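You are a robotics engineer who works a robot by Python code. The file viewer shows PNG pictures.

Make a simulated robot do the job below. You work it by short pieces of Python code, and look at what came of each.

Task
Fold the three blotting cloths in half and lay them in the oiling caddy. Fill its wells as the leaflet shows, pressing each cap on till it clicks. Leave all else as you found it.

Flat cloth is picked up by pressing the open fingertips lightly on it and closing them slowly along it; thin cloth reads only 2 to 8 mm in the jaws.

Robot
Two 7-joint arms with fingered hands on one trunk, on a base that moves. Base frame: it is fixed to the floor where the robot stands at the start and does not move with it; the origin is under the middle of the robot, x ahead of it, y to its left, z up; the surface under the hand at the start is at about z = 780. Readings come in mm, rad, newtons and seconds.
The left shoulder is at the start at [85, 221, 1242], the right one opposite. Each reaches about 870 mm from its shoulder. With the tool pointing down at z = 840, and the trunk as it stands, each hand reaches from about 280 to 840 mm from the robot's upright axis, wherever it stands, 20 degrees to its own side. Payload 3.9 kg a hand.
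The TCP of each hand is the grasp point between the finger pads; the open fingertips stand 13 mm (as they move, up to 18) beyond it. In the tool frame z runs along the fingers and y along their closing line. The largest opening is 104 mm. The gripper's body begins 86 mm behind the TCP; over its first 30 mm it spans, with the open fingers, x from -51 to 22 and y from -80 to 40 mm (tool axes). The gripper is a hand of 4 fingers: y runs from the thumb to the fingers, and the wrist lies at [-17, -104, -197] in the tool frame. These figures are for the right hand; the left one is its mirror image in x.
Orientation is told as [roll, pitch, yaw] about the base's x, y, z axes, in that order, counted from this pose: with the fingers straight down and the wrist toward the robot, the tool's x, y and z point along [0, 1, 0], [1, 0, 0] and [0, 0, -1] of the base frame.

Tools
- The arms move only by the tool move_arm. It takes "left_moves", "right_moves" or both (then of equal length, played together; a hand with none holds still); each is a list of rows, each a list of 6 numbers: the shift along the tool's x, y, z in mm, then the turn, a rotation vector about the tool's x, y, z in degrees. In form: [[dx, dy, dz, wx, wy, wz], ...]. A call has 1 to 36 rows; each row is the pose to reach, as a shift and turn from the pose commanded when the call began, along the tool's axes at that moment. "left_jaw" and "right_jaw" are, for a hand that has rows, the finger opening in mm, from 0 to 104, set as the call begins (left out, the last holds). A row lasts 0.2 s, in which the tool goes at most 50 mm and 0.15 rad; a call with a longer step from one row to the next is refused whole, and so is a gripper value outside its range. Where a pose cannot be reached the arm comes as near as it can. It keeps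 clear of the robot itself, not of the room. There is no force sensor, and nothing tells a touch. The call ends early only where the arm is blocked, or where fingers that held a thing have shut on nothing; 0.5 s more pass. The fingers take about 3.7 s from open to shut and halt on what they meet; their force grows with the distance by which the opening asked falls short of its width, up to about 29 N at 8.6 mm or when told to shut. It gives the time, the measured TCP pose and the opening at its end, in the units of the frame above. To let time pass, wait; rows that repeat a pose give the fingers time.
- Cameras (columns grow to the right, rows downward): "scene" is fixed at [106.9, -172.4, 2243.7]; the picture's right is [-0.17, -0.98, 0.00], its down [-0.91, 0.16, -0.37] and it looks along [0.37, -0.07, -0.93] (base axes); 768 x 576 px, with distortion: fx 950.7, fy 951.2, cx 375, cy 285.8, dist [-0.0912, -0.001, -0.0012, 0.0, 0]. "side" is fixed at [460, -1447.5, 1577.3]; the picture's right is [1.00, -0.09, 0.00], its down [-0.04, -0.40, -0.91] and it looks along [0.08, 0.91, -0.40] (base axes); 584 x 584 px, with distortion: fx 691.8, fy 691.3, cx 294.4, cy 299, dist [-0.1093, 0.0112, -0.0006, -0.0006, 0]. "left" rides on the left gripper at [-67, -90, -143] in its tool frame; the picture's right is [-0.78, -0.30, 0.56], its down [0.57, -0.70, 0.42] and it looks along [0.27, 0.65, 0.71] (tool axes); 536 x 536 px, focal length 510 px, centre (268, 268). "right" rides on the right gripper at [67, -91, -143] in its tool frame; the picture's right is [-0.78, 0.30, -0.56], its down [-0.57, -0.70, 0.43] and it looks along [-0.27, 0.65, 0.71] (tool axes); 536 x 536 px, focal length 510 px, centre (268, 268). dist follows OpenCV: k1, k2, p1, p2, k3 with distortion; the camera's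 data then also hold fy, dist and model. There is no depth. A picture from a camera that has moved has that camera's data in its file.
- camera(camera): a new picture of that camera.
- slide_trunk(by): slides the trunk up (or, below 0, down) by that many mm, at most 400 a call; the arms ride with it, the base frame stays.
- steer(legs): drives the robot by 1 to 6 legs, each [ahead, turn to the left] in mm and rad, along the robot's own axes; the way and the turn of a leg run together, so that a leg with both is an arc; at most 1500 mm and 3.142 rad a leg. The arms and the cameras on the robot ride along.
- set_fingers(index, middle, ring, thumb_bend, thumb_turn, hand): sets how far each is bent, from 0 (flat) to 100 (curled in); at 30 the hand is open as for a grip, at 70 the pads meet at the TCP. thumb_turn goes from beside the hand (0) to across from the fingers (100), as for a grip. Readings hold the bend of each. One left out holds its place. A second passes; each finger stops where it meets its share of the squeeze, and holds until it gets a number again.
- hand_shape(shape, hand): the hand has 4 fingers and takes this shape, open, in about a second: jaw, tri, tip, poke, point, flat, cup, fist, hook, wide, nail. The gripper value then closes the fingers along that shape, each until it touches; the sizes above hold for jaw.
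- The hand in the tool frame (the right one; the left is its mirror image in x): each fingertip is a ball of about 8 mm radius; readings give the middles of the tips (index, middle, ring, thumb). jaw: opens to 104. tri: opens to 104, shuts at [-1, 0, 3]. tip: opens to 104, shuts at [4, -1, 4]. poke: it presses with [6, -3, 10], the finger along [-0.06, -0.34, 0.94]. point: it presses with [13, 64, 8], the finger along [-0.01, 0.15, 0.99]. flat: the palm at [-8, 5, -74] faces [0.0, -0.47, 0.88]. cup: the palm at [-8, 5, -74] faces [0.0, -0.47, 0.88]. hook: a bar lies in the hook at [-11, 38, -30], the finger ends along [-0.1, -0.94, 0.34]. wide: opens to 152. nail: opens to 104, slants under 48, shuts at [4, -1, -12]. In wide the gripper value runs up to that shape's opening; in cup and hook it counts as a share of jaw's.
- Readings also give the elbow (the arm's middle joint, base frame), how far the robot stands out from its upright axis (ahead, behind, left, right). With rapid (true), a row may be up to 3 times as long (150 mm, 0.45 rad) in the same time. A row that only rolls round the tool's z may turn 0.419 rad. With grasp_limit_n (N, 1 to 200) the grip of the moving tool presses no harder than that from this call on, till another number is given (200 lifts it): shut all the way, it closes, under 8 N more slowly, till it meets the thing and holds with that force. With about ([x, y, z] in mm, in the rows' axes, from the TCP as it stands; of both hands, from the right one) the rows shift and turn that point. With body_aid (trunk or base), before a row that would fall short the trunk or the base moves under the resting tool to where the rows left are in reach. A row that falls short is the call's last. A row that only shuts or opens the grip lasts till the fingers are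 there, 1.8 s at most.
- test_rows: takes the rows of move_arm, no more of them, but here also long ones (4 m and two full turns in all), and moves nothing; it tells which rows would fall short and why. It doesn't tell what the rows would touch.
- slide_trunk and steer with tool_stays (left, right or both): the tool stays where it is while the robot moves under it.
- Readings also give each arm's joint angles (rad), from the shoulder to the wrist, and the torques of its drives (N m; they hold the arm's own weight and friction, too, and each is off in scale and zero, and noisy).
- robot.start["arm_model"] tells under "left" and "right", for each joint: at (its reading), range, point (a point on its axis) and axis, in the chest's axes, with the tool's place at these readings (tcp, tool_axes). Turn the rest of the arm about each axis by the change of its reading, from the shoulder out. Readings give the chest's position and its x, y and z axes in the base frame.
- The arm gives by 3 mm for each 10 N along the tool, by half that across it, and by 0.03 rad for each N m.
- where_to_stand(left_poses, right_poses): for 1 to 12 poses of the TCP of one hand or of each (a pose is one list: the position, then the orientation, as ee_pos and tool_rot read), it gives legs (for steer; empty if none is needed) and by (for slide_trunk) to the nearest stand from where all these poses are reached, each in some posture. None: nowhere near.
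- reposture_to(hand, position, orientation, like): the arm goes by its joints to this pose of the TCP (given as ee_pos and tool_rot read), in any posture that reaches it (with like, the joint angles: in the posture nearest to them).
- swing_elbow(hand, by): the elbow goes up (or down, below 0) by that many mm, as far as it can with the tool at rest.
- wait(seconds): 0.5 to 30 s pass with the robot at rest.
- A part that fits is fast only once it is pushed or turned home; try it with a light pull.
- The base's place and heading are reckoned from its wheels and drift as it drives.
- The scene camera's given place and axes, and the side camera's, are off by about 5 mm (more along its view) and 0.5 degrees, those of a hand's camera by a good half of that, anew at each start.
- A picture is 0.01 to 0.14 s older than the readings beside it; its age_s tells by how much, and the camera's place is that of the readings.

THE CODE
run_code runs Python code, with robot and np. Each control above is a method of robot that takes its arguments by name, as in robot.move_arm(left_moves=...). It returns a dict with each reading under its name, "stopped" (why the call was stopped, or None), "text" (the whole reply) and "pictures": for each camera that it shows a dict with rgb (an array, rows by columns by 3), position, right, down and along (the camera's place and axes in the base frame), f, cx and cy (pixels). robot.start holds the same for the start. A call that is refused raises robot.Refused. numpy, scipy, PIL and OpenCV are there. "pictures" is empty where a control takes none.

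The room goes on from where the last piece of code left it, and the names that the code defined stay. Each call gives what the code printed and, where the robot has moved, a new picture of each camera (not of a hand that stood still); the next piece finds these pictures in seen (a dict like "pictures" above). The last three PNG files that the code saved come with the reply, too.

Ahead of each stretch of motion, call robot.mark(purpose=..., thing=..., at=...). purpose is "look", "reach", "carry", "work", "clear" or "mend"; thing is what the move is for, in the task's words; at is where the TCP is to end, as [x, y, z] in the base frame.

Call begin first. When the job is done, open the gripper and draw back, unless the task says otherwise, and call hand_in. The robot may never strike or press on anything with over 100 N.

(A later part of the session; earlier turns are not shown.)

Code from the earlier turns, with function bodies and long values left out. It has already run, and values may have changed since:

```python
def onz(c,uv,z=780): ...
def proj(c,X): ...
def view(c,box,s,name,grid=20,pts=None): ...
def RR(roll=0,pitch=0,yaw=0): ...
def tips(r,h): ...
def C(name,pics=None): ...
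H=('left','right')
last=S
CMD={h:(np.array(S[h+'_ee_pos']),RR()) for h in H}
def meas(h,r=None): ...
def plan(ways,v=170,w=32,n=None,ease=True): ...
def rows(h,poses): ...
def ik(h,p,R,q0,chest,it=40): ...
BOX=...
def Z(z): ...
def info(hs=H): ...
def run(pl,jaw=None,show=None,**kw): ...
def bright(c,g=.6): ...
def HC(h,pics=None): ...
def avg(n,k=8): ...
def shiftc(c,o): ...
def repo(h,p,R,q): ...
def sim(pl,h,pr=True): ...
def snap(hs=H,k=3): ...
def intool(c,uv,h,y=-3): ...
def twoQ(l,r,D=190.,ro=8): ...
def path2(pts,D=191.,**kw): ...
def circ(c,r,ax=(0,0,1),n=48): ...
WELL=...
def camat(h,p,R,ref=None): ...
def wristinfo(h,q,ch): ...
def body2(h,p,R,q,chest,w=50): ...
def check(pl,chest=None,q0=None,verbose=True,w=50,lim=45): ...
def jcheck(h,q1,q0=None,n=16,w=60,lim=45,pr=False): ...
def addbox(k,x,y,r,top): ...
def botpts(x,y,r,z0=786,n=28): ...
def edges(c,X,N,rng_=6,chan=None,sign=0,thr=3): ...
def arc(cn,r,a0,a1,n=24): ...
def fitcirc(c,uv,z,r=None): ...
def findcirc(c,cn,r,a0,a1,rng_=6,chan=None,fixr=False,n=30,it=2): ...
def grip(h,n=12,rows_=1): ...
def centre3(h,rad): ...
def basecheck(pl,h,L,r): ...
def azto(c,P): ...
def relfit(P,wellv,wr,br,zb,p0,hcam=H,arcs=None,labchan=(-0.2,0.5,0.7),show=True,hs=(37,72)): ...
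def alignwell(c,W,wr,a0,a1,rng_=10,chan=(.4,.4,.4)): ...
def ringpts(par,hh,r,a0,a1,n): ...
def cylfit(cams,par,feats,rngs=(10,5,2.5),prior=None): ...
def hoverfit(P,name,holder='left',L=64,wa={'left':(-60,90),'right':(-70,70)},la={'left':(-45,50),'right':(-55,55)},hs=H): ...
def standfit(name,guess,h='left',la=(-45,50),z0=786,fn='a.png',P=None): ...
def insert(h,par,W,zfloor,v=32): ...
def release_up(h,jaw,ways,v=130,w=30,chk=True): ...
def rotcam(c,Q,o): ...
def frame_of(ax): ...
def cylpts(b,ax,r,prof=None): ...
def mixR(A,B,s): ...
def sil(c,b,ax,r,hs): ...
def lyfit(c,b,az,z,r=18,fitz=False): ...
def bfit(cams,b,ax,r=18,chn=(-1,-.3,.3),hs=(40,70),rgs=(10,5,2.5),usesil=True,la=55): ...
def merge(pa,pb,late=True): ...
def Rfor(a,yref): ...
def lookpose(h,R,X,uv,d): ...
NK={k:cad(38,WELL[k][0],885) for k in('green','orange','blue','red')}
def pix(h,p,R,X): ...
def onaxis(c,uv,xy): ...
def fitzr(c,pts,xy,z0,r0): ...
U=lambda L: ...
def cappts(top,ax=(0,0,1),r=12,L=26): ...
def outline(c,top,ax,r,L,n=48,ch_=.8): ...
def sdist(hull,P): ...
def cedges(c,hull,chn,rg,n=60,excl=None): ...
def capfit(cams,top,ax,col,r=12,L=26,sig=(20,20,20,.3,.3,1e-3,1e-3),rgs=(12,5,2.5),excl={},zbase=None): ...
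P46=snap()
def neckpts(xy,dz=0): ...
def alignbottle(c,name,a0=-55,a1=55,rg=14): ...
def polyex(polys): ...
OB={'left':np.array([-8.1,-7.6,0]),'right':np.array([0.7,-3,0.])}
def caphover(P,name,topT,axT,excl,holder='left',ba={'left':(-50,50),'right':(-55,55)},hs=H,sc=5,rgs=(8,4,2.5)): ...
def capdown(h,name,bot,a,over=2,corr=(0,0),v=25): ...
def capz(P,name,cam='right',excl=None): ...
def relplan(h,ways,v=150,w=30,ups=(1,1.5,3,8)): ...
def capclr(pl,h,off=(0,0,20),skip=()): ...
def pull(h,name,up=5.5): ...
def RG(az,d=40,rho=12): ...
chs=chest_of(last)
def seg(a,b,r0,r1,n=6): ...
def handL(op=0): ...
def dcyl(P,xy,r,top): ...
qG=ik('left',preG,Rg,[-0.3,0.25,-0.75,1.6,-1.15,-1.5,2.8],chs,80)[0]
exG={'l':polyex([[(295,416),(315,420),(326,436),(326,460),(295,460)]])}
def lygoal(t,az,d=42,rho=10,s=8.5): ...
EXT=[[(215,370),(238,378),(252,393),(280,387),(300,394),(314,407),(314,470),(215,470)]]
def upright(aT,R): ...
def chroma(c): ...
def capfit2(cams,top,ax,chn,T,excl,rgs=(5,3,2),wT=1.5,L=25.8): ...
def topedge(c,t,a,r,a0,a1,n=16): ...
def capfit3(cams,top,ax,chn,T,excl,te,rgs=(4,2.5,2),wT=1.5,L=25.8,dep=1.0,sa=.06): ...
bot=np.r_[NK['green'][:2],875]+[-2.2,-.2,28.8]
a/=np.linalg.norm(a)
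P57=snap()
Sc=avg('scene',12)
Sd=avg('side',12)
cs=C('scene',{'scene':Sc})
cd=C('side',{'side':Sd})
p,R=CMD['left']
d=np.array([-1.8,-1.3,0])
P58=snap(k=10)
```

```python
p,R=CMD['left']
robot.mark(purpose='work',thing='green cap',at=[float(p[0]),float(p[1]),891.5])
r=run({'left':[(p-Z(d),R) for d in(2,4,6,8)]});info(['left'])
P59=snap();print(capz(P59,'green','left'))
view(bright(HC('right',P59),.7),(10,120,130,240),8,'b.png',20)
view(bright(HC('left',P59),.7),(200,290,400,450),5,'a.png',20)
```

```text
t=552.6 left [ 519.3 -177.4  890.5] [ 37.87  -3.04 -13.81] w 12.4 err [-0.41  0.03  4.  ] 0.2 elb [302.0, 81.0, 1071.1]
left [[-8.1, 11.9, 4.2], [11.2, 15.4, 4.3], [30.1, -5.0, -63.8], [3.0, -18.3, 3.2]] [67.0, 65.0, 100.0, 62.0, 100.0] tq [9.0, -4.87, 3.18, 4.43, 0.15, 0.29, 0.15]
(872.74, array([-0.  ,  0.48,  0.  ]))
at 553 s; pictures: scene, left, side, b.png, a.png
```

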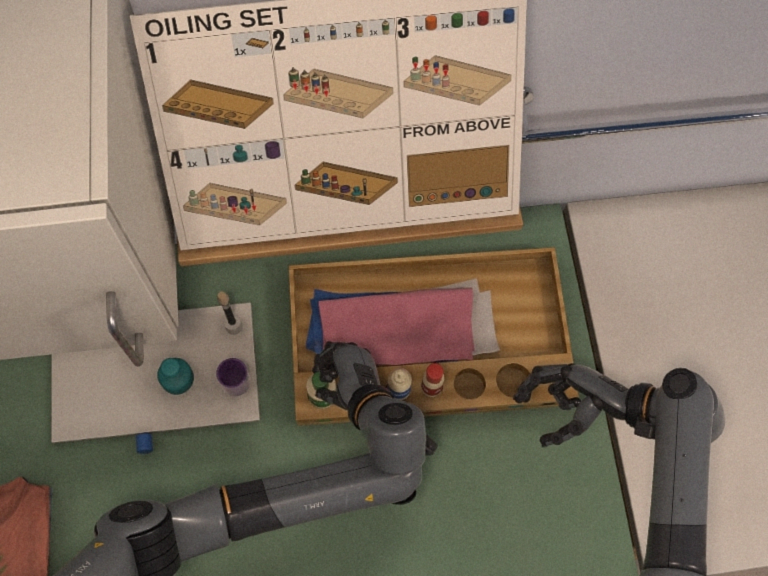

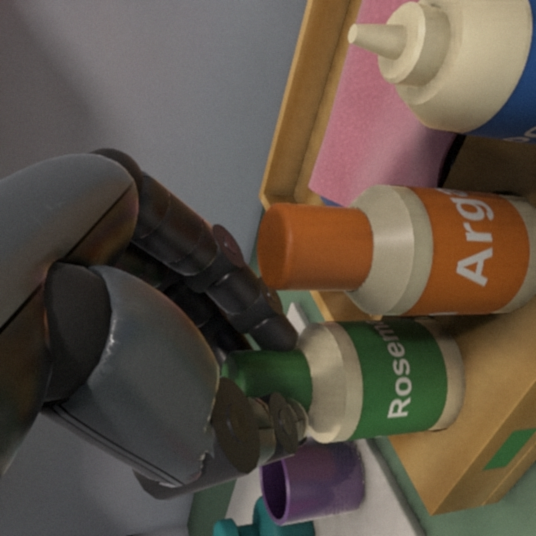

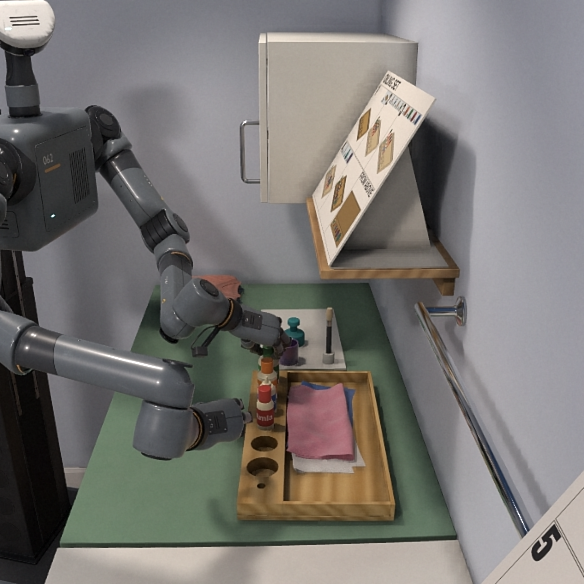

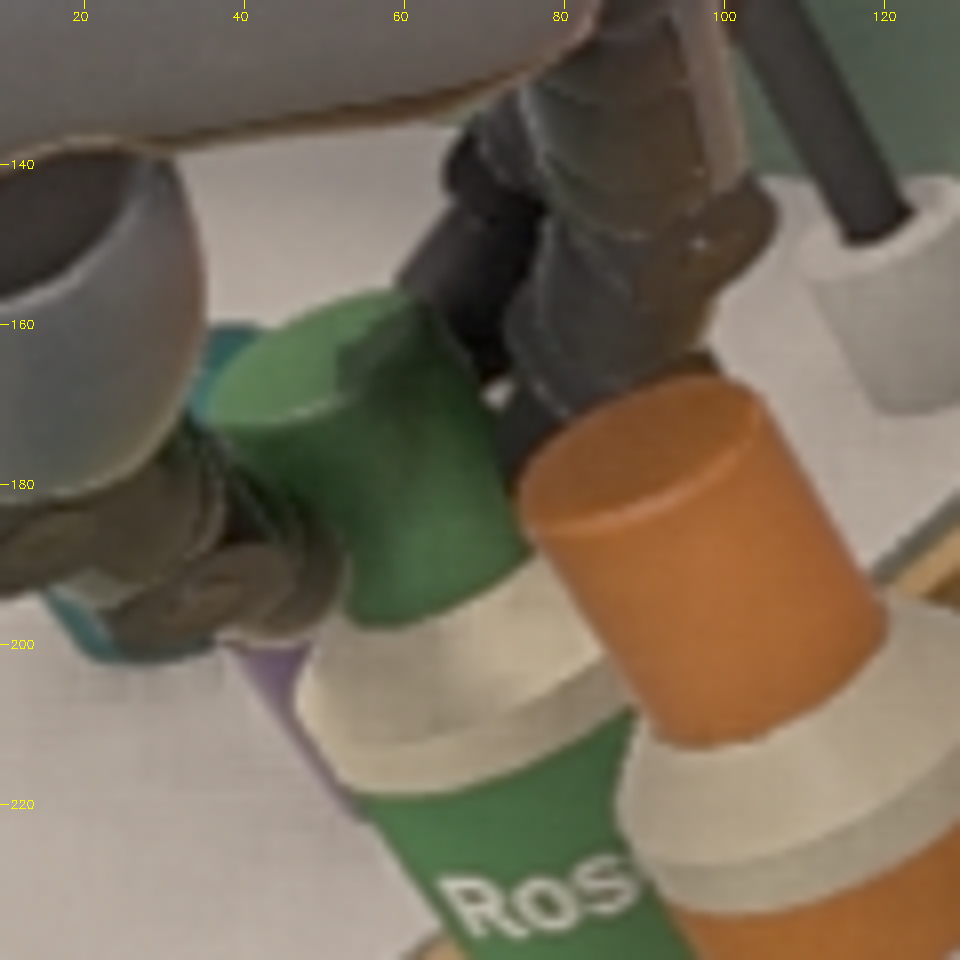

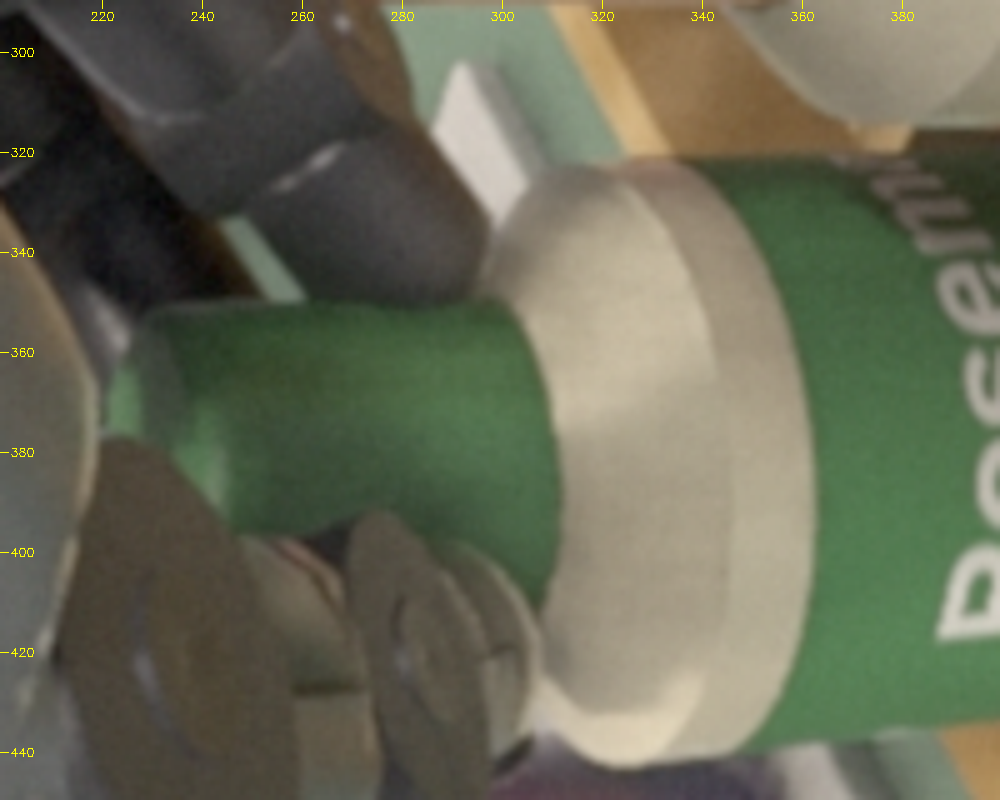

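```python
P60,zs=pull('left','green',up=8)
view(bright(HC('right',P60),.7),(10,120,130,270),6.5,'b.png',20)
view(bright(HC('left',P60),.7),(200,290,500,450),3.5,'a.png',20)
```

```text
[ 519.2 -176.8  898.4] [ 519.71 -177.43  898.5 ]
(879.73, array([-12.17, -23.99,   0.  ])) (877.66, array([0.19, 0.38, 0.  ]))
at 554 s; pictures: scene, left, side, b.png, a.png
```

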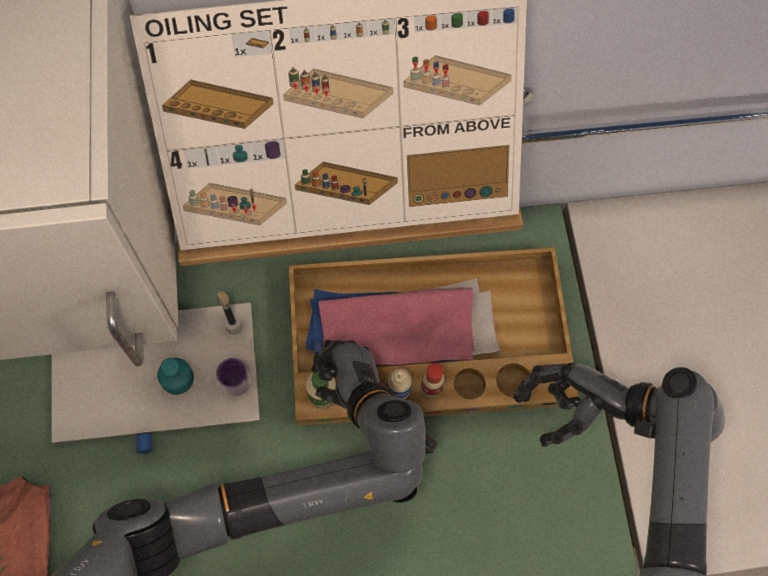

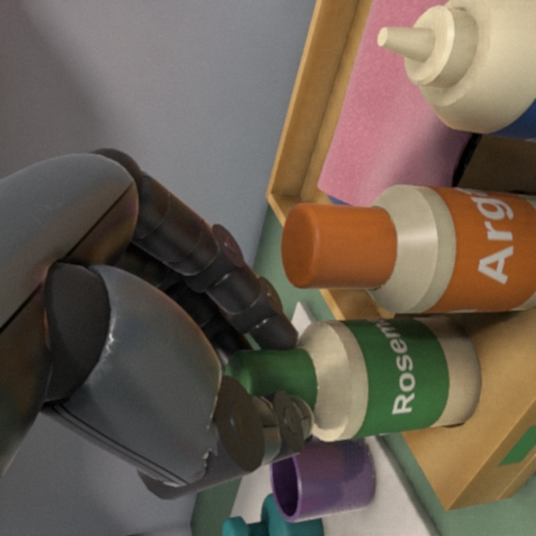

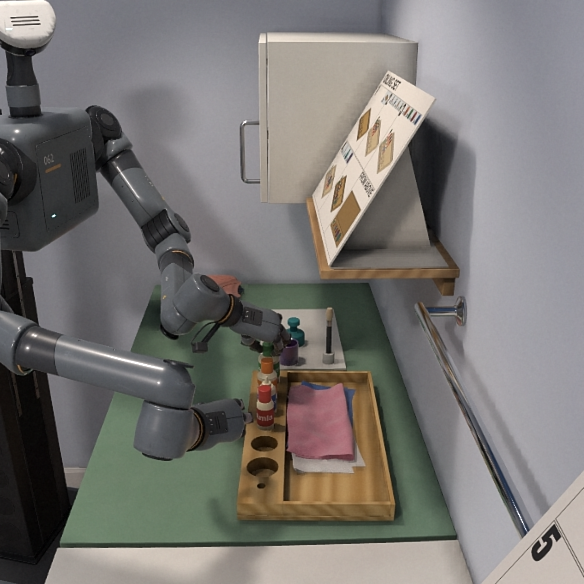

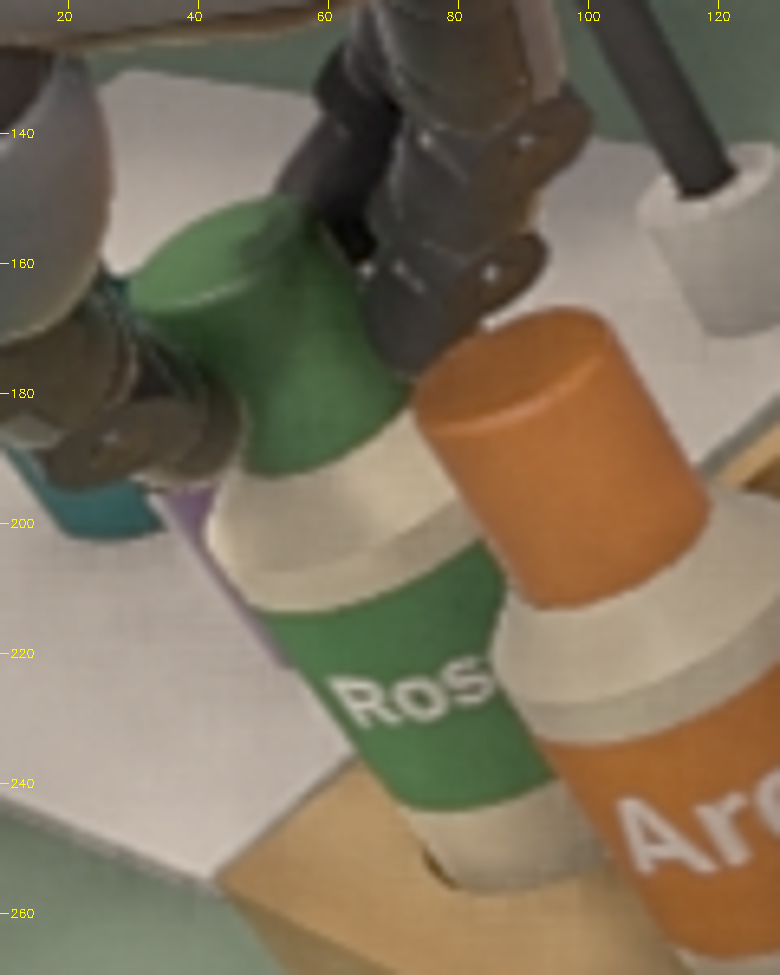

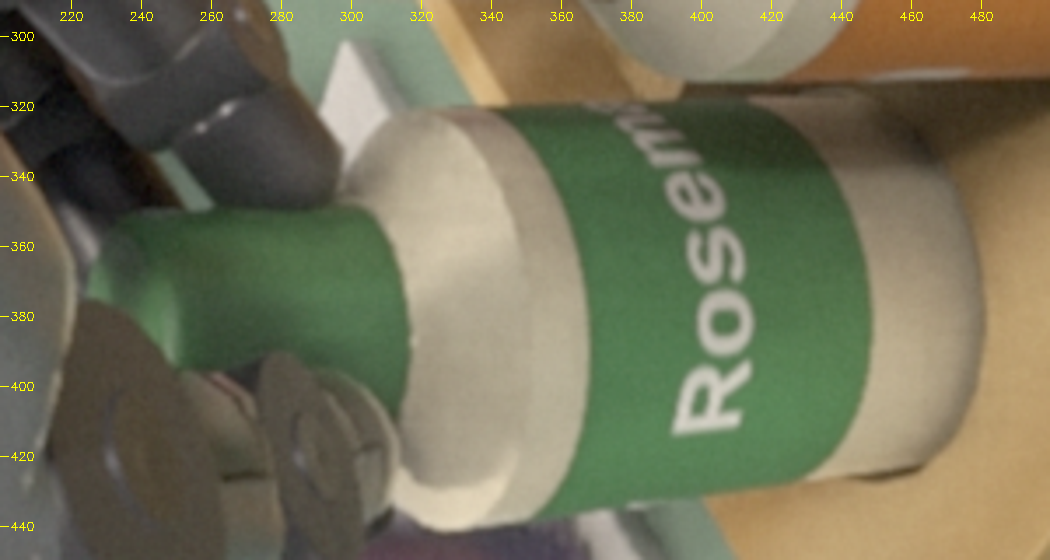

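```python
BOX.pop('wn_gr');addbox('wn_gr',*NK['green'][:2],11,901)
def blob(c,box,chn):
    im=c['rgb'][box[1]:box[3],box[0]:box[2]].astype(float)@np.array(chn);m=np.clip(im-np.percentile(im,60)-4,0,None);m=np.clip(m/np.percentile(m[m>0],70),0,1)
    v,u=np.mgrid[box[1]:box[3],box[0]:box[2]];return np.array([(u*m).sum(),(v*m).sum()])/m.sum()
b0_=blob(C('scene',P46),(130,425,160,460),(-.8,-.2,1));b1_=blob(C('scene',P60),(130,425,160,460),(-.8,-.2,1))
dB=onz(cs,b1_,792)-onz(cs,b0_,792);print(b0_,b1_,dB)
view(bright(C('scene',P60),.8),(120,415,210,475),10,'a.png',10)
tB=np.array([485.4,118.4,792])+dB
g,Rg,aBc=lygoal(tB,-9);preB=g-Rg[:,2]*50
qB=ik('left',preB,Rg,qG,chs,80)[0];print(preB.round(),qB.round(2),ik('left',g,Rg,qB,chs)[0].round(2))
p,R=CMD['left'];pd=np.r_[p[:2],892.5]
CMD['left']=(pd,R)
plA=relplan('left',[(pd+[0,3,32],R),(np.array([455,-100,925.]),mixR(R,Rg,.22))],v=170,w=34)
o=check(plA,w=38);CMD['left']=(p,R);jcheck('left',qB,o['left'],w=38)
```

```text
[144.6 444.2] [143.73 442.61] [2.75 1.12 0.  ]
[459. 119. 831.] [-0.35  0.28 -0.7   1.7  -1.13 -1.5   2.83] [-0.24  0.25 -0.66  1.52 -1.09 -1.43  2.88]
left N 9 ikerr 0.2 jm 0.03 q [0.39, 0.16, -1.15, 1.67, -0.57, -1.97, 1.28] elb [ 257.  168. 1022.] ezmax 1072 {'w_or': (16, 0, 9), 'w_gr': (-1, 0, 9), 'wn_or': (15, 0, 13), 'wn_gr': (6, 0, 10)}
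arm-arm (135, 0)
left q1 [-0.35, 0.28, -0.7, 1.7, -1.13, -1.5, 2.83] elb [  68.  274. 1013.] arm-arm 224 {'table': (36, 15, 11)}
[[455.0, -100.0, 925.0], [467.0, -72.0, 898.0], [475.0, -35.0, 875.0], [478.0, 11.0, 856.0], [473.0, 64.0, 841.0], [459.0, 119.0, 831.0]]
at 554 s; pictures: a.png
```

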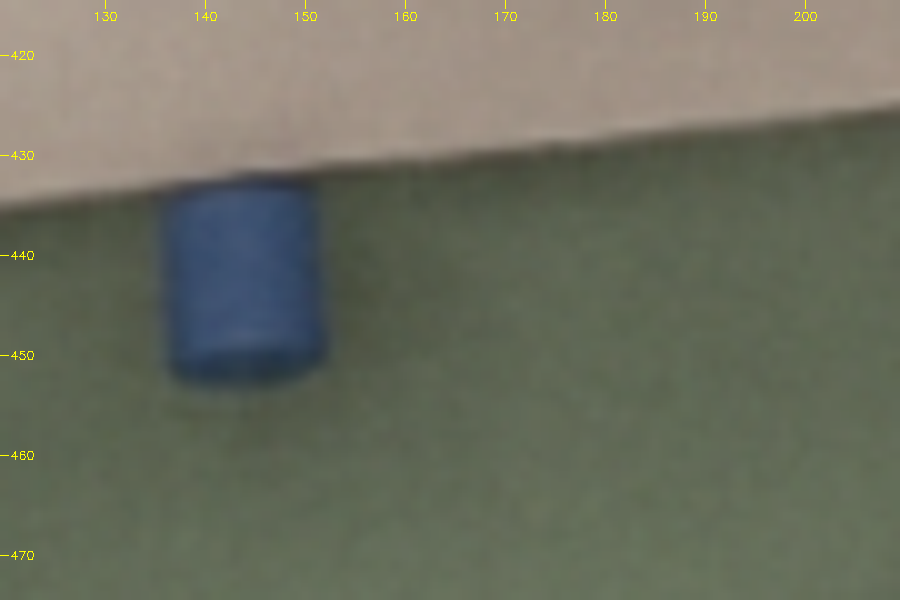

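```python
g,Rg,aBc=lygoal(tB,-3.5);preB=g-Rg[:,2]*50
qB=ik('left',preB,Rg,qG,chs,80)[0];print(qB.round(2))
CMD['left']=(pd,R)
plA=relplan('left',[(pd+[0,3,32],R),(np.array([455,-105,925.]),RR(12,-8,-8))],v=170,w=34,ups=(1.5,2.5,4,9))
o=check(plA,w=38);CMD['left']=(p,R);jcheck('left',qB,o['left'],w=38)
robot.mark(purpose='work',thing='green cap',at=[float(x) for x in pd])
r=run({'left':[(pd+Z(2.5),R),(pd,R)]},show=[]);print(meas('left')[0])
robot.mark(purpose='clear',thing='green cap',at=[455.,-105.,925.])
r=run(plA,jaw=38)
robot.mark(purpose='reach',thing='blue cap',at=[float(x) for x in g])
r=repo('left',preB,Rg,qB)
P61=snap();c=HC('left',P61);info(['left'])
for sz,sr in((5,.01),(.01,2)):
    t,ax,r_,L_,res,Es=capfit({'l':c},tB,-aBc,'blue',12,25.5,sig=(20,20,sz,.3,.001,sr,1 if sr>1 else .3),excl=exG)
    print(t.round(1),round(np.degrees(np.arctan2(-ax[1],-ax[0])),1),round(r_,2),round(L_,2),res)
view(bright(c,.7),(240,300,420,480),5,'a.png',20,np.vstack([Es['l'][:,:2],proj(c,cappts(t,ax,r_,L_))]))
view(bright(HC('right',P61),.7),(20,140,260,330),4,'b.png',20)
```

```text
[-0.32  0.21 -0.69  1.65 -1.14 -1.57  2.84]
left N 9 ikerr 0.3 jm 0.18 q [0.31, 0.31, -1.07, 1.92, -0.4, -1.74, 1.17] elb [ 253.  217. 1021.] ezmax 1072 {'w_or': (16, 0, 9), 'w_gr': (0, 0, 9), 'wn_or': (16, 0, 13), 'wn_gr': (6, 0, 10)}
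arm-arm (135, 0)
left q1 [-0.32, 0.21, -0.69, 1.65, -1.14, -1.57, 2.84] elb [  71.  251. 1007.] arm-arm 266 {'table': (36, 15, 11)}
[[455.0, -105.0, 925.0], [471.0, -76.0, 903.0], [483.0, -37.0, 882.0], [486.0, 10.0, 862.0], [478.0, 63.0, 845.0], [459.0, 116.0, 831.0]]
[ 519.2 -177.3  892.5]
t=557.3 left [ 455.5 -105.8  925.2] [11.92 -7.91 -8.08] w 39.1 err [ 0.5 -0.8  0.2] 0.15 elb [253.0, 218.0, 1021.0]
t=559.5 left [459.3 116.4 831.6] [-48.19  -9.97  86.4 ] w 39.1 err [0.09 0.63 0.65] 0.23 elb [66.1, 247.2, 1006.9]
[-0.337, 0.185, -0.665, 1.644, -1.171, -1.546, 2.834]
left [[-9.6, 27.4, 4.2], [10.7, 26.9, 3.2], [30.6, -7.4, -53.3], [0.2, -28.9, 3.0]] [55.0, 55.0, 95.0, 54.0, 100.0] tq [3.3, -3.27, -0.07, 7.67, -1.43, -0.48, -0.07]
[487.3 118.7 793.6] -1.6 12.0 25.04 {'l': 0.15}
[488.2 119.8 792. ] -1.6 12.14 25.23 {'l': 0.09}
at 560 s; pictures: scene, left, side, a.png, b.png
```

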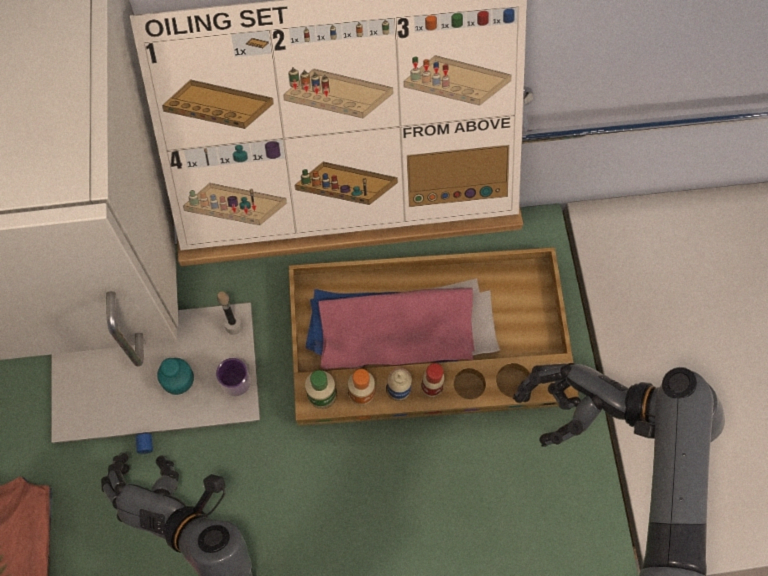

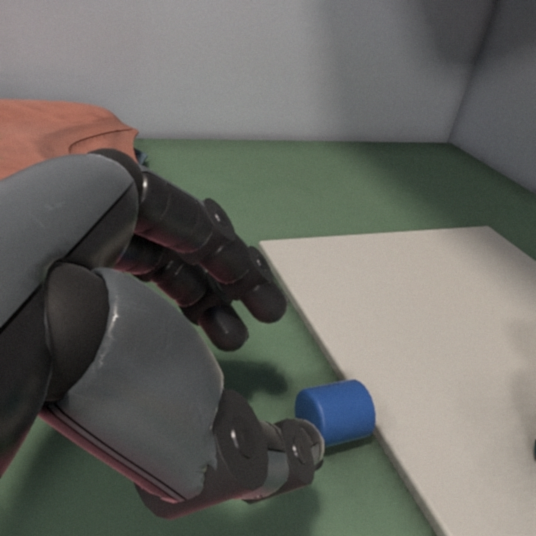

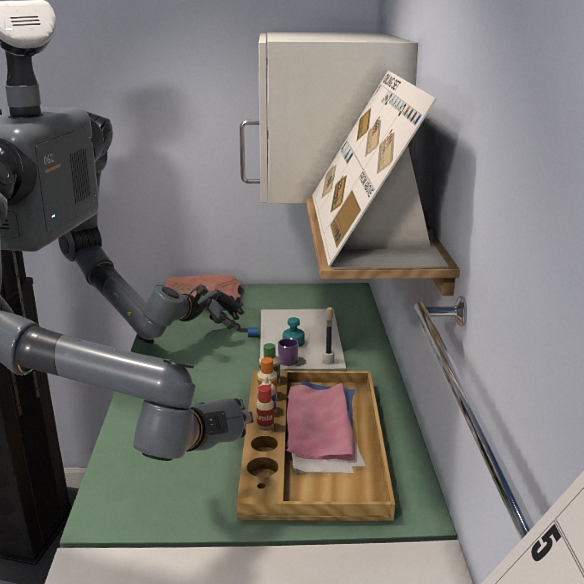

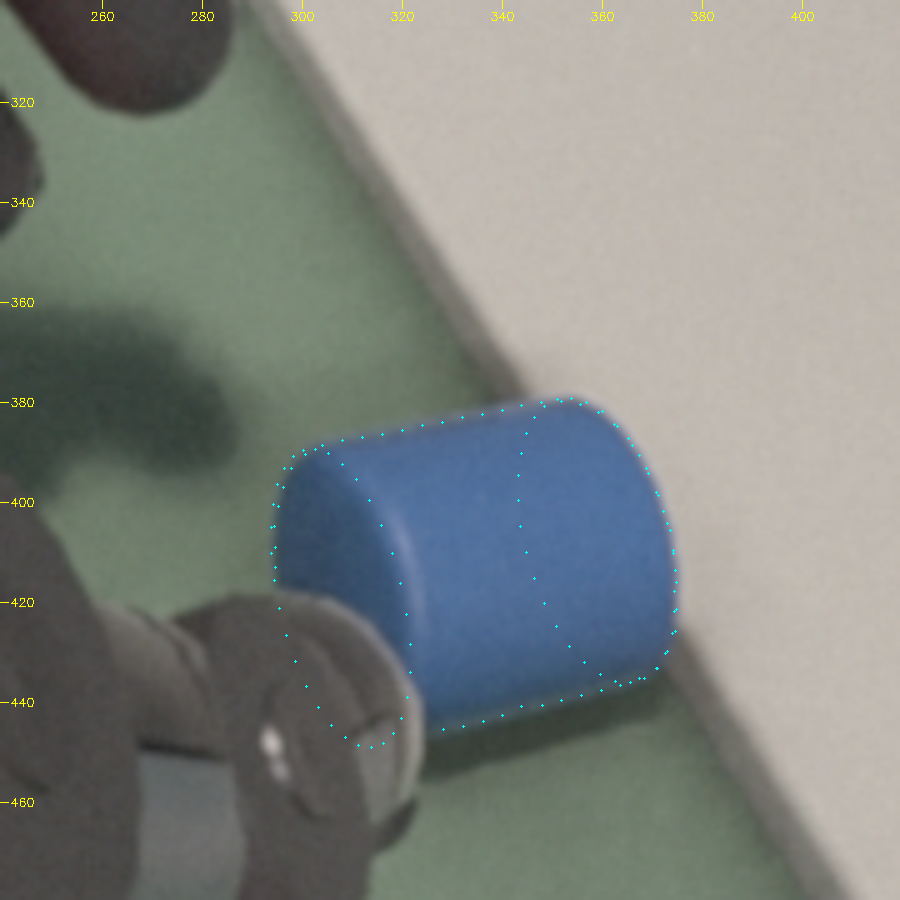

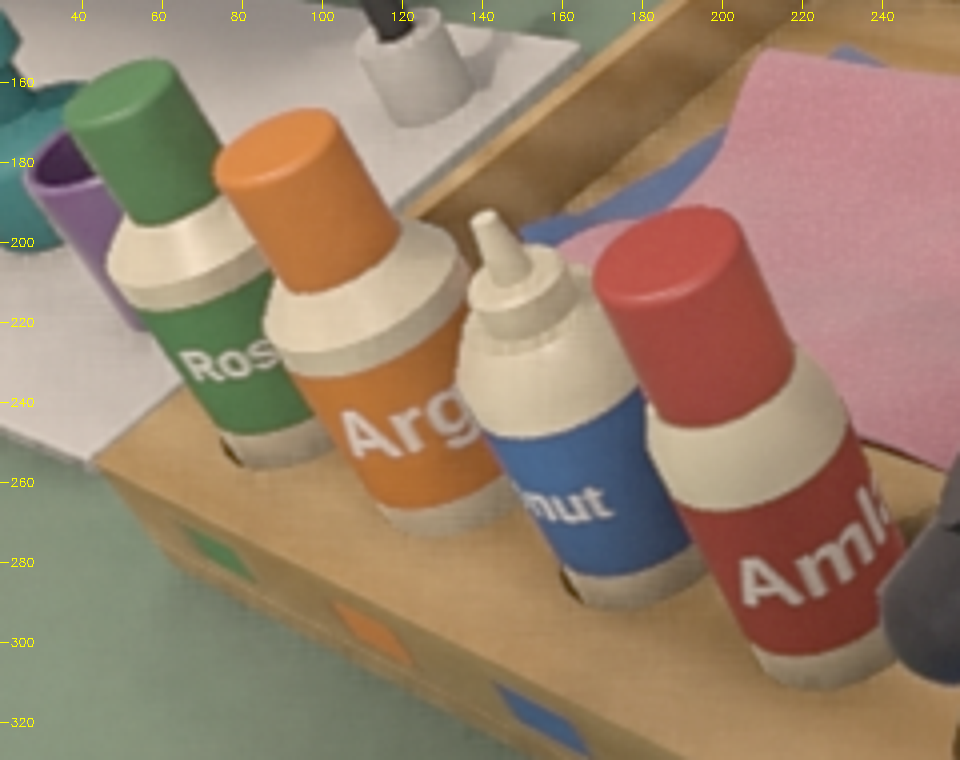

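```python
tB=np.array([487.9,119.4,792.3]);g,Rg,aBc=lygoal(tB,-1.8);g[2]=799.5
robot.mark(purpose='reach',thing='blue cap',at=[float(x) for x in g])
pl=plan({'left':[(g-Rg[:,2]*24,Rg),(g,Rg)]},v=60,w=20);check(pl,w=38)
run(pl)
r=grip('left',20);print(tips(last,'left').round(1))
P62={'left':robot.camera(camera='left')['pictures']['left']};c=HC('left',P62)
t,ax,r_,L_,res,Es=capfit({'l':c},tB,-aBc,'blue',12,25.5,sig=(5,5,.5,.2,.03,.05,.2),rgs=(8,4,2.5),excl={'l':polyex(EXT)})
p,R=meas('left');tT=R.T@(t-p);aT=R.T@ax;print(t.round(1),ax.round(3),res,tT.round(1),aT.round(3))
view(bright(c,.7),(180,280,380,480),4.5,'a.png',20,np.vstack([Es['l'][:,:2],proj(c,cappts(t,ax,12,25.5))]))
```

```text
left N 7 ikerr 0.0 jm 0.11 q [-0.22, 0.14, -0.6, 1.45, -1.13, -1.5, 2.89] elb [ 99. 228. 999.] ezmax 1006 {'table': (4, 6, 11)}
arm-arm (329, 0)
t=561.2 left [496.7 119.4 799.6] [-47.78 -10.2   88.18] w 39.1 err [ 0.29 -0.03  0.1 ] 0.29 elb [99.1, 228.0, 998.1]
t=563.1 left [496.3 119.1 800. ] [-47.78 -10.2   88.18] w 13.9 err [-0.11 -0.33  0.5 ] 0.29 elb [99.1, 228.0, 998.1]
left [[-7.9, 12.0, 4.1], [11.3, 13.9, 3.7], [30.0, -6.9, -58.9], [-0.3, -18.3, 3.4]] [67.0, 65.0, 99.0, 62.0, 100.0] tq [3.6, -2.89, 0.45, 7.38, -1.06, -0.47, -0.12]
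[[505.  130.1 805.2]
 [491.9 134.8 791.8]
 [432.2 111.3 815.9]
 [498.5 101.4 794.7]]
[486.5 118.6 792.4] [-1.    0.01  0.01] {'l': 0.33} [12.  -2.2 -2.4] [ 0.66 -0.01 -0.75]
at 563 s; pictures: scene, left, side, a.png
```

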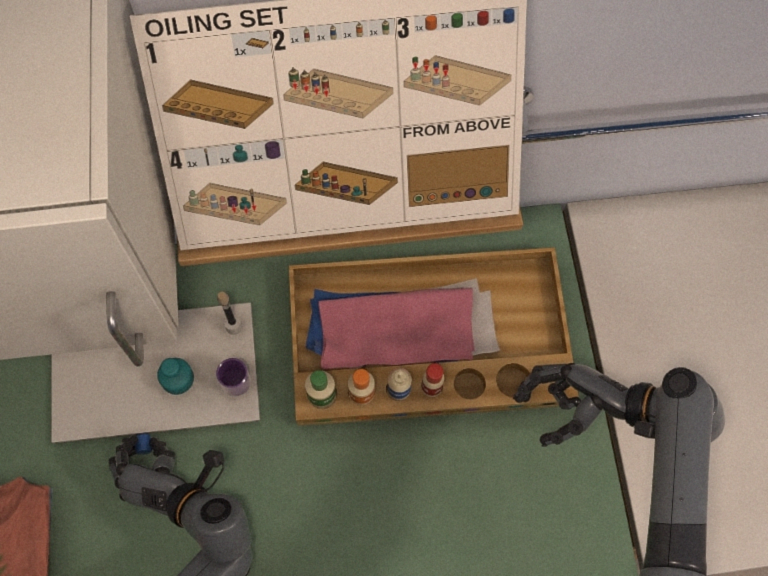

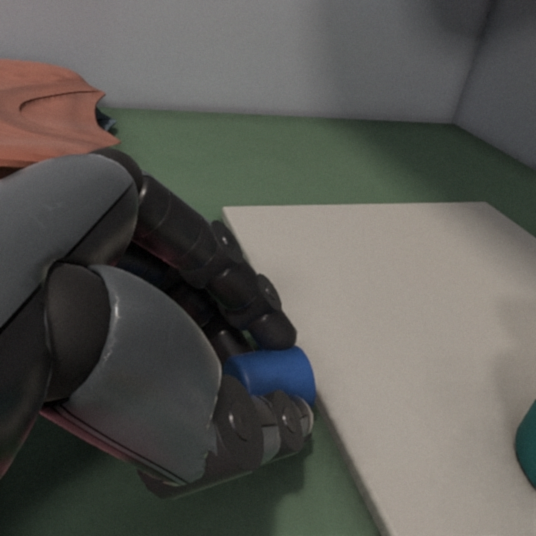

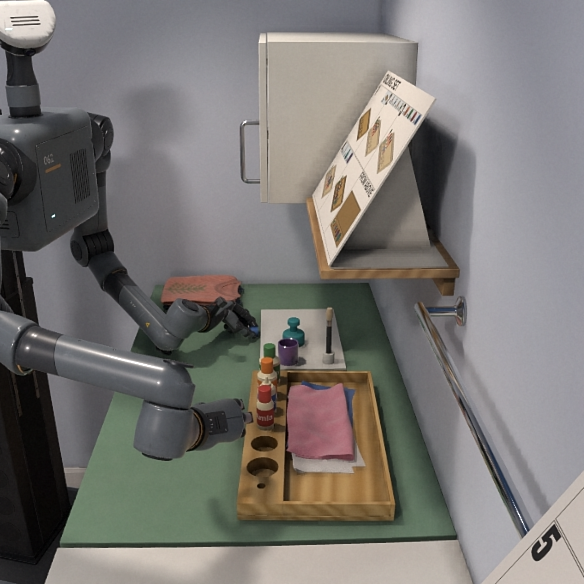

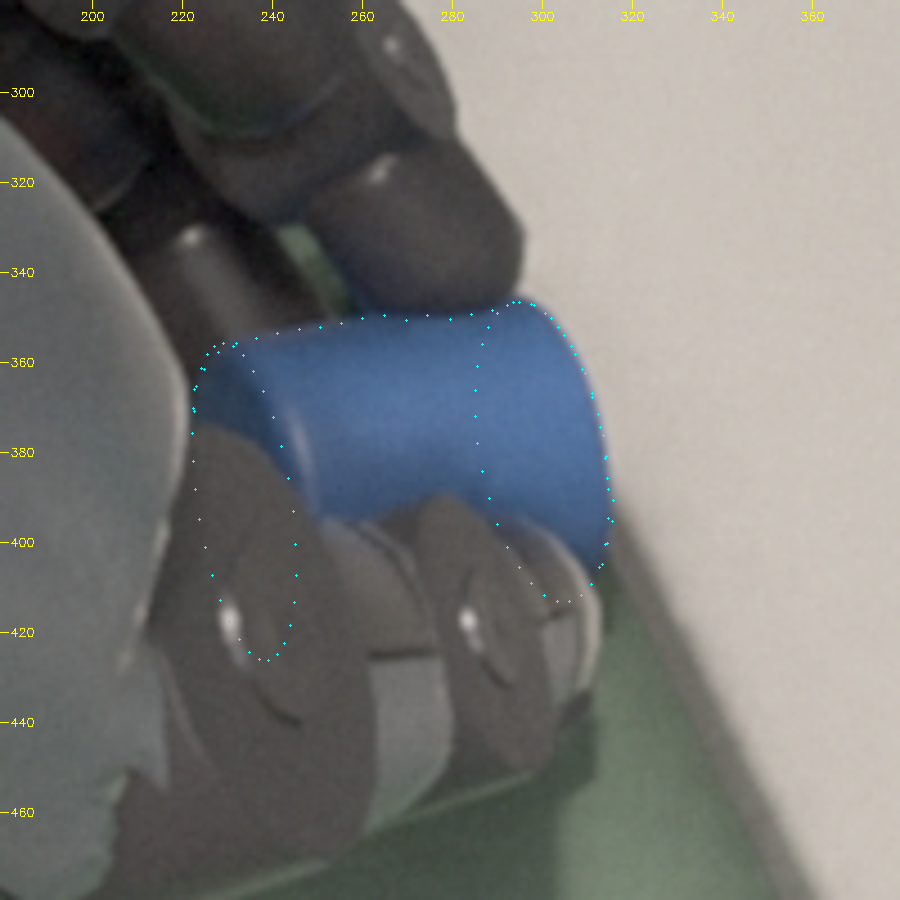

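```python
mT=tT-aT*25.5
for ps in(-20,-25,-70,-80,-85,-90,-100):
    Rb=upright(aT,RR(42,0,ps));out=[];ps_=np.r_[NK['blue'][:2],873.6]-Rb@mT
    for op,dz in((0,-3),(14,0)):
        B=handL(op);P=ps_+Z(dz)+B[:,:3]@Rb.T
        out.append({k:round(float(min((dcyl(P,NK[k][:2],12,900)-B[:,3]).min(),(dcyl(P,NK[k][:2],WELL[k][1]-1,869)-B[:,3]).min()))) for k in('orange','red')})
    q,e,pts=ik('left',ps_+[-6,-8,0],Rb,[0.9,0.1,-1.4,1.2,0,-1.5,.9],chs,80)
    print(ps,out,round(e,1),q.round(1),pts[3].round())
Rb=upright(aT,RR(42,0,-86));hv=np.r_[NK['blue'][:2]+[-5,-9],905]-Rb@mT;print(hv)
p0,R0c=CMD['left']
pl=plan({'left':[(p0+[-5,0,22],R0c),(np.array([455,10,885.]),RR(-15,-8,35)),(np.array([450,-160,935.]),RR(18,-3,-35)),(hv+[-25,12,18],RR(38,0,-80)),(hv+[-3,1,8],Rb),(hv,Rb)]},v=170,w=36)
check(pl,w=24);print(capclr(pl,'left',mT));q=sim(pl,'left')
print(robot.test_rows(left_moves=rows('left',pl['left']))['text'][:300])
```

```text
-20 [{'orange': 35, 'red': 1}, {'orange': 37, 'red': 5}] 34.2 [ 1.4 -0.4 -2.1  0.5  1.1 -1.4  1.2] [ 286.  -49. 1189.]
-25 [{'orange': 34, 'red': -2}, {'orange': 35, 'red': 2}] 0.2 [ 1.1 -0.4 -1.6  0.5  0.4 -1.5  1.1] [ 274.  -37. 1155.]
-70 [{'orange': 22, 'red': -3}, {'orange': 20, 'red': -7}] 0.0 [ 0.9  0.2 -1.5  1.4 -0.  -1.2  0.7] [ 364.  105. 1117.]
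-80 [{'orange': 18, 'red': 3}, {'orange': 14, 'red': -1}] 0.0 [ 1.   0.3 -1.5  1.5 -0.  -1.   0.6] [ 377.  129. 1124.]
-85 [{'orange': 15, 'red': 7}, {'orange': 11, 'red': 2}] 0.1 [ 1.   0.3 -1.6  1.5 -0.  -0.9  0.5] [ 383.  140. 1129.]
-90 [{'orange': 13, 'red': 9}, {'orange': 8, 'red': 5}] 0.0 [ 1.   0.4 -1.6  1.5  0.  -0.8  0.5] [ 389.  150. 1135.]
-100 [{'orange': 8, 'red': 14}, {'orange': 3, 'red': 10}] 0.1 [ 1.   0.4 -1.6  1.5  0.  -0.7  0.4] [ 399.  166. 1150.]
[ 501.43 -290.94  920.78]
left N 29 ikerr 0.2 jm 0.14 q [0.73, 0.25, -1.25, 1.54, -0.05, -0.99, 0.17] elb [ 341.  148. 1080.] ezmax 1080 {'table': (16, 0, 10), 'w_red': (25, 28, 9), 'w_or': (37, 28, 11), 'w_bl': (31, 28, 9), 'wn_bl': (16, 28, 11), 'wn_red': (10, 28, 9), 'wn_or': (27, 28, 11), 'wn_gr': (43, 19, 10)}
arm-arm (102, 28)
[(8, 'wn_bl'), (24, 'table'), (33, 'w_bl'), (40, 'wn_red'), (43, 'wn_or')]
[494. 119. 812.] [-48. -10.  88.] [-0.23, 0.15, -0.61, 1.51, -1.12, -1.52, 2.86] [  95.  232. 1000.] 0.0
[489. 119. 826.] [-47. -11.  86.] [-0.26, 0.18, -0.62, 1.59, -1.11, -1.53, 2.79] [  89.  241. 1002.] 0.0
[483. 114. 839.] [-43. -12.  79.] [-0.29, 0.23, -0.65, 1.69, -1.09, -1.51, 2.65] [  81.  257. 1006.] 0.1
[477. 104. 850.] [-38. -13.  73.] [-0.31, 0.26, -0.67, 1.78, -1.06, -1.49, 2.51] [  77.  267. 1009.] 0.1
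[472.  91. 858.] [-34. -13.  66.] [-0.32, 0.29, -0.7, 1.85, -1.02, -1.47, 2.38] [  77.  274. 1011.] 0.1
[466.  74. 865.] [-30. -13.  59.] [-0.31, 0.3, -0.72, 1.9, -0.97, -1.47, 2.24] [  79.  277. 1011.] 0.0
[462.  56. 870.] [-26. -12.  53.] [-0.29, 0.31, -0.75, 1.94, -0.92, -1.47, 2.1] [  85.  277. 1011.] 0.0
[458.  38. 876.] [-22. -11.  46.] [-0.27, 0.31, -0.77, 1.98, -0.86, -1.48, 1.97] [  92.  274. 1009.] 0.1
[456.  21. 881.] [-18.  -9.  39.] [-0.23, 0.3, -0.79, 2.01, -0.79, -1.5, 1.83] [ 102.  270. 1006.] 0.1
[455.   5. 887.] [-14.  -8.  33.] [-0.19, 0.3, -0.8, 2.02, -0.73, -1.52, 1.71] [ 114.  266. 1005.] 0.0
[454. -10. 893.] [-11. -10.  26.] [-0.14, 0.31, -0.83, 2.03, -0.71, -1.53, 1.61] [ 127.  265. 1004.] 0.0
[453. -26. 899.] [ -7. -11.  19.] [-0.1, 0.32, -0.87, 2.03, -0.69, -1.53, 1.51] [ 141.  262. 1003.] 0.0
[452. -42. 906.] [ -4. -11.  12.] [-0.05, 0.32, -0.9, 2.02, -0.66, -1.54, 1.4] [ 155.  257. 1003.] 0.0
[452. -58. 912.] [ -1. -11.   5.] [0.01, 0.31, -0.92, 2.02, -0.62, -1.55, 1.3] [ 170.  251. 1003.] 0.0
[451. -75. 918.] [  3. -11.  -2.] [0.06, 0.31, -0.95, 2.01, -0.57, -1.56, 1.2] [ 185.  244. 1004.] 0.0
[451. -92. 923.] [  6. -10.  -9.] [0.12, 0.3, -0.97, 2.0, -0.53, -1.57, 1.1] [ 200.  235. 1006.] 0.0
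[ 450. -109.  927.] [ 10.  -9. -15.] [0.18, 0.29, -0.99, 1.98, -0.47, -1.57, 1.0] [ 215.  225. 1008.] 0.0
[ 450. -126.  931.] [ 13.  -7. -22.] [0.24, 0.27, -1.01, 1.96, -0.41, -1.57, 0.9] [ 230.  215. 1012.] 0.0
[ 450. -143.  933.] [ 15.  -5. -29.] [0.29, 0.25, -1.03, 1.93, -0.35, -1.57, 0.81] [ 244.  204. 1016.] 0.0
[ 450. -160.  935.] [ 18.  -3. -35.] [0.35, 0.23, -1.04, 1.89, -0.29, -1.57, 0.72] [ 257.  192. 1021.] 0.0
[ 451. -178.  936.] [ 21.  -4. -42.] [0.4, 0.24, -1.08, 1.86, -0.27, -1.52, 0.66] [ 268.  187. 1026.] 0.0
[ 452. -197.  937.] [ 24.  -4. -48.] [0.45, 0.23, -1.11, 1.83, -0.25, -1.47, 0.59] [ 279.  180. 1032.] 0.0
[ 455. -216.  937.] [ 27.  -4. -55.] [0.5, 0.23, -1.14, 1.79, -0.22, -1.41, 0.53] [ 290.  173. 1039.] 0.0
[ 459. -234.  938.] [ 30.  -3. -62.] [0.55, 0.23, -1.17, 1.75, -0.19, -1.35, 0.46] [ 301.  166. 1047.] 0.0
[ 464. -252.  938.] [ 33.  -2. -68.] [0.6, 0.23, -1.19, 1.71, -0.15, -1.28, 0.38] [ 312.  159. 1055.] 0.0
[ 471. -268.  939.] [ 36.  -1. -75.] [0.65, 0.23, -1.21, 1.68, -0.11, -1.21, 0.3] [ 323.  154. 1064.] 0.0
[ 480. -282.  938.] [ 39.   0. -81.] [0.7, 0.24, -1.23, 1.64, -0.06, -1.12, 0.22] [ 334.  150. 1074.] 0.1
[ 497. -289.  930.] [ 41.   1. -86.] [0.73, 0.25, -1.25, 1.58, -0.04, -1.02, 0.17] [ 341.  150. 1080.] 0.1
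[ 501. -291.  921.] [ 41.   1. -86.] [0.73, 0.25, -1.25, 1.54, -0.05, -0.99, 0.17] [ 341.  148. 1080.] 0.0
every row is in reach
left fingertips at the last pose, as now bent (base frame): [[499.0, -303.0, 912.0], [513.0, -304.0, 925.0], [485.0, -286.0, 985.0], [502.0, -273.0, 919.0]]
at 563 s; pictures: scene, side
```

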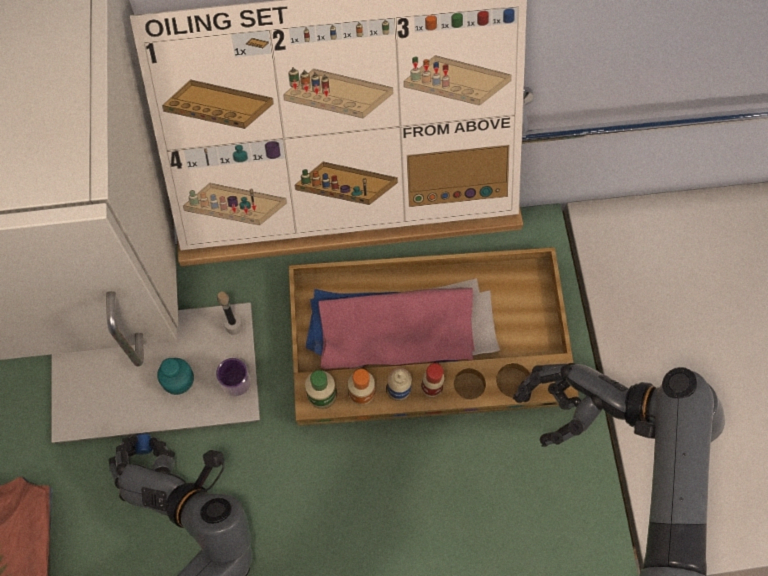

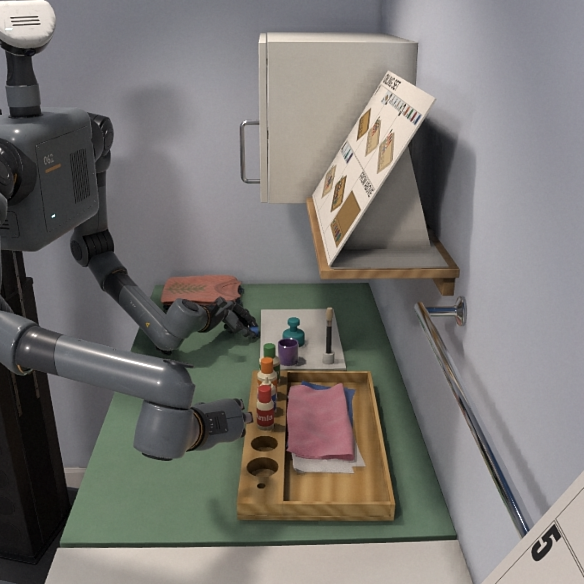

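```python
Rb=upright(aT,RR(42,0,-93));hv=np.r_[NK['blue'][:2]+[-5,-9],905]-Rb@mT
pl=plan({'left':[(p0+[-5,0,22],R0c),(np.array([455,10,885.]),RR(-15,-8,33)),(np.array([450,-160,935.]),RR(18,-3,-39)),(hv+[-25,12,18],RR(38,0,-87)),(hv+[-3,1,8],Rb),(hv,Rb)]},v=170,w=36)
check(pl,w=24)
THING='blue cap'
robot.mark(purpose='carry',thing=THING,at=[float(x) for x in hv-Z(31)])
r=run(pl);info(['left']);print(last['left_joint angles'])
P63=snap(k=10)
view(bright(HC('right',P63),.7),(60,100,220,290),5,'b.png',20)
view(bright(HC('left',P63),.7),(200,280,480,480),3.8,'a.png',20)
view(bright(C('side',P63),.6),(240,345,295,405),16,'c.png',10)
```

```text
left N 30 ikerr 0.2 jm 0.14 q [0.75, 0.31, -1.27, 1.59, 0.03, -0.89, 0.08] elb [ 351.  164. 1088.] ezmax 1089 {'table': (16, 0, 10), 'w_red': (26, 29, 9), 'w_or': (36, 29, 11), 'w_bl': (31, 29, 9), 'wn_bl': (16, 29, 11), 'wn_red': (12, 29, 9), 'wn_or': (26, 29, 11), 'wn_gr': (43, 19, 10)}
arm-arm (106, 29)
t=569.6 left [ 500.3 -290.2  921.1] [ 41.08   0.8  -93.22] w 13.3 err [-0.87 -0.17  0.32] 0.27 elb [348.0, 164.0, 1085.0]
left [[-8.2, 12.6, 4.3], [11.3, 13.9, 3.7], [29.7, -3.4, -64.5], [-1.1, -17.0, 1.9]] [66.0, 65.0, 100.0, 62.0, 100.0] tq [12.9, -2.18, 6.72, 6.88, -1.29, 0.52, 0.01]
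[0.74, 0.307, -1.255, 1.592, 0.03, -0.894, 0.065]
at 570 s; pictures: scene, left, side, b.png, a.png, c.png
```

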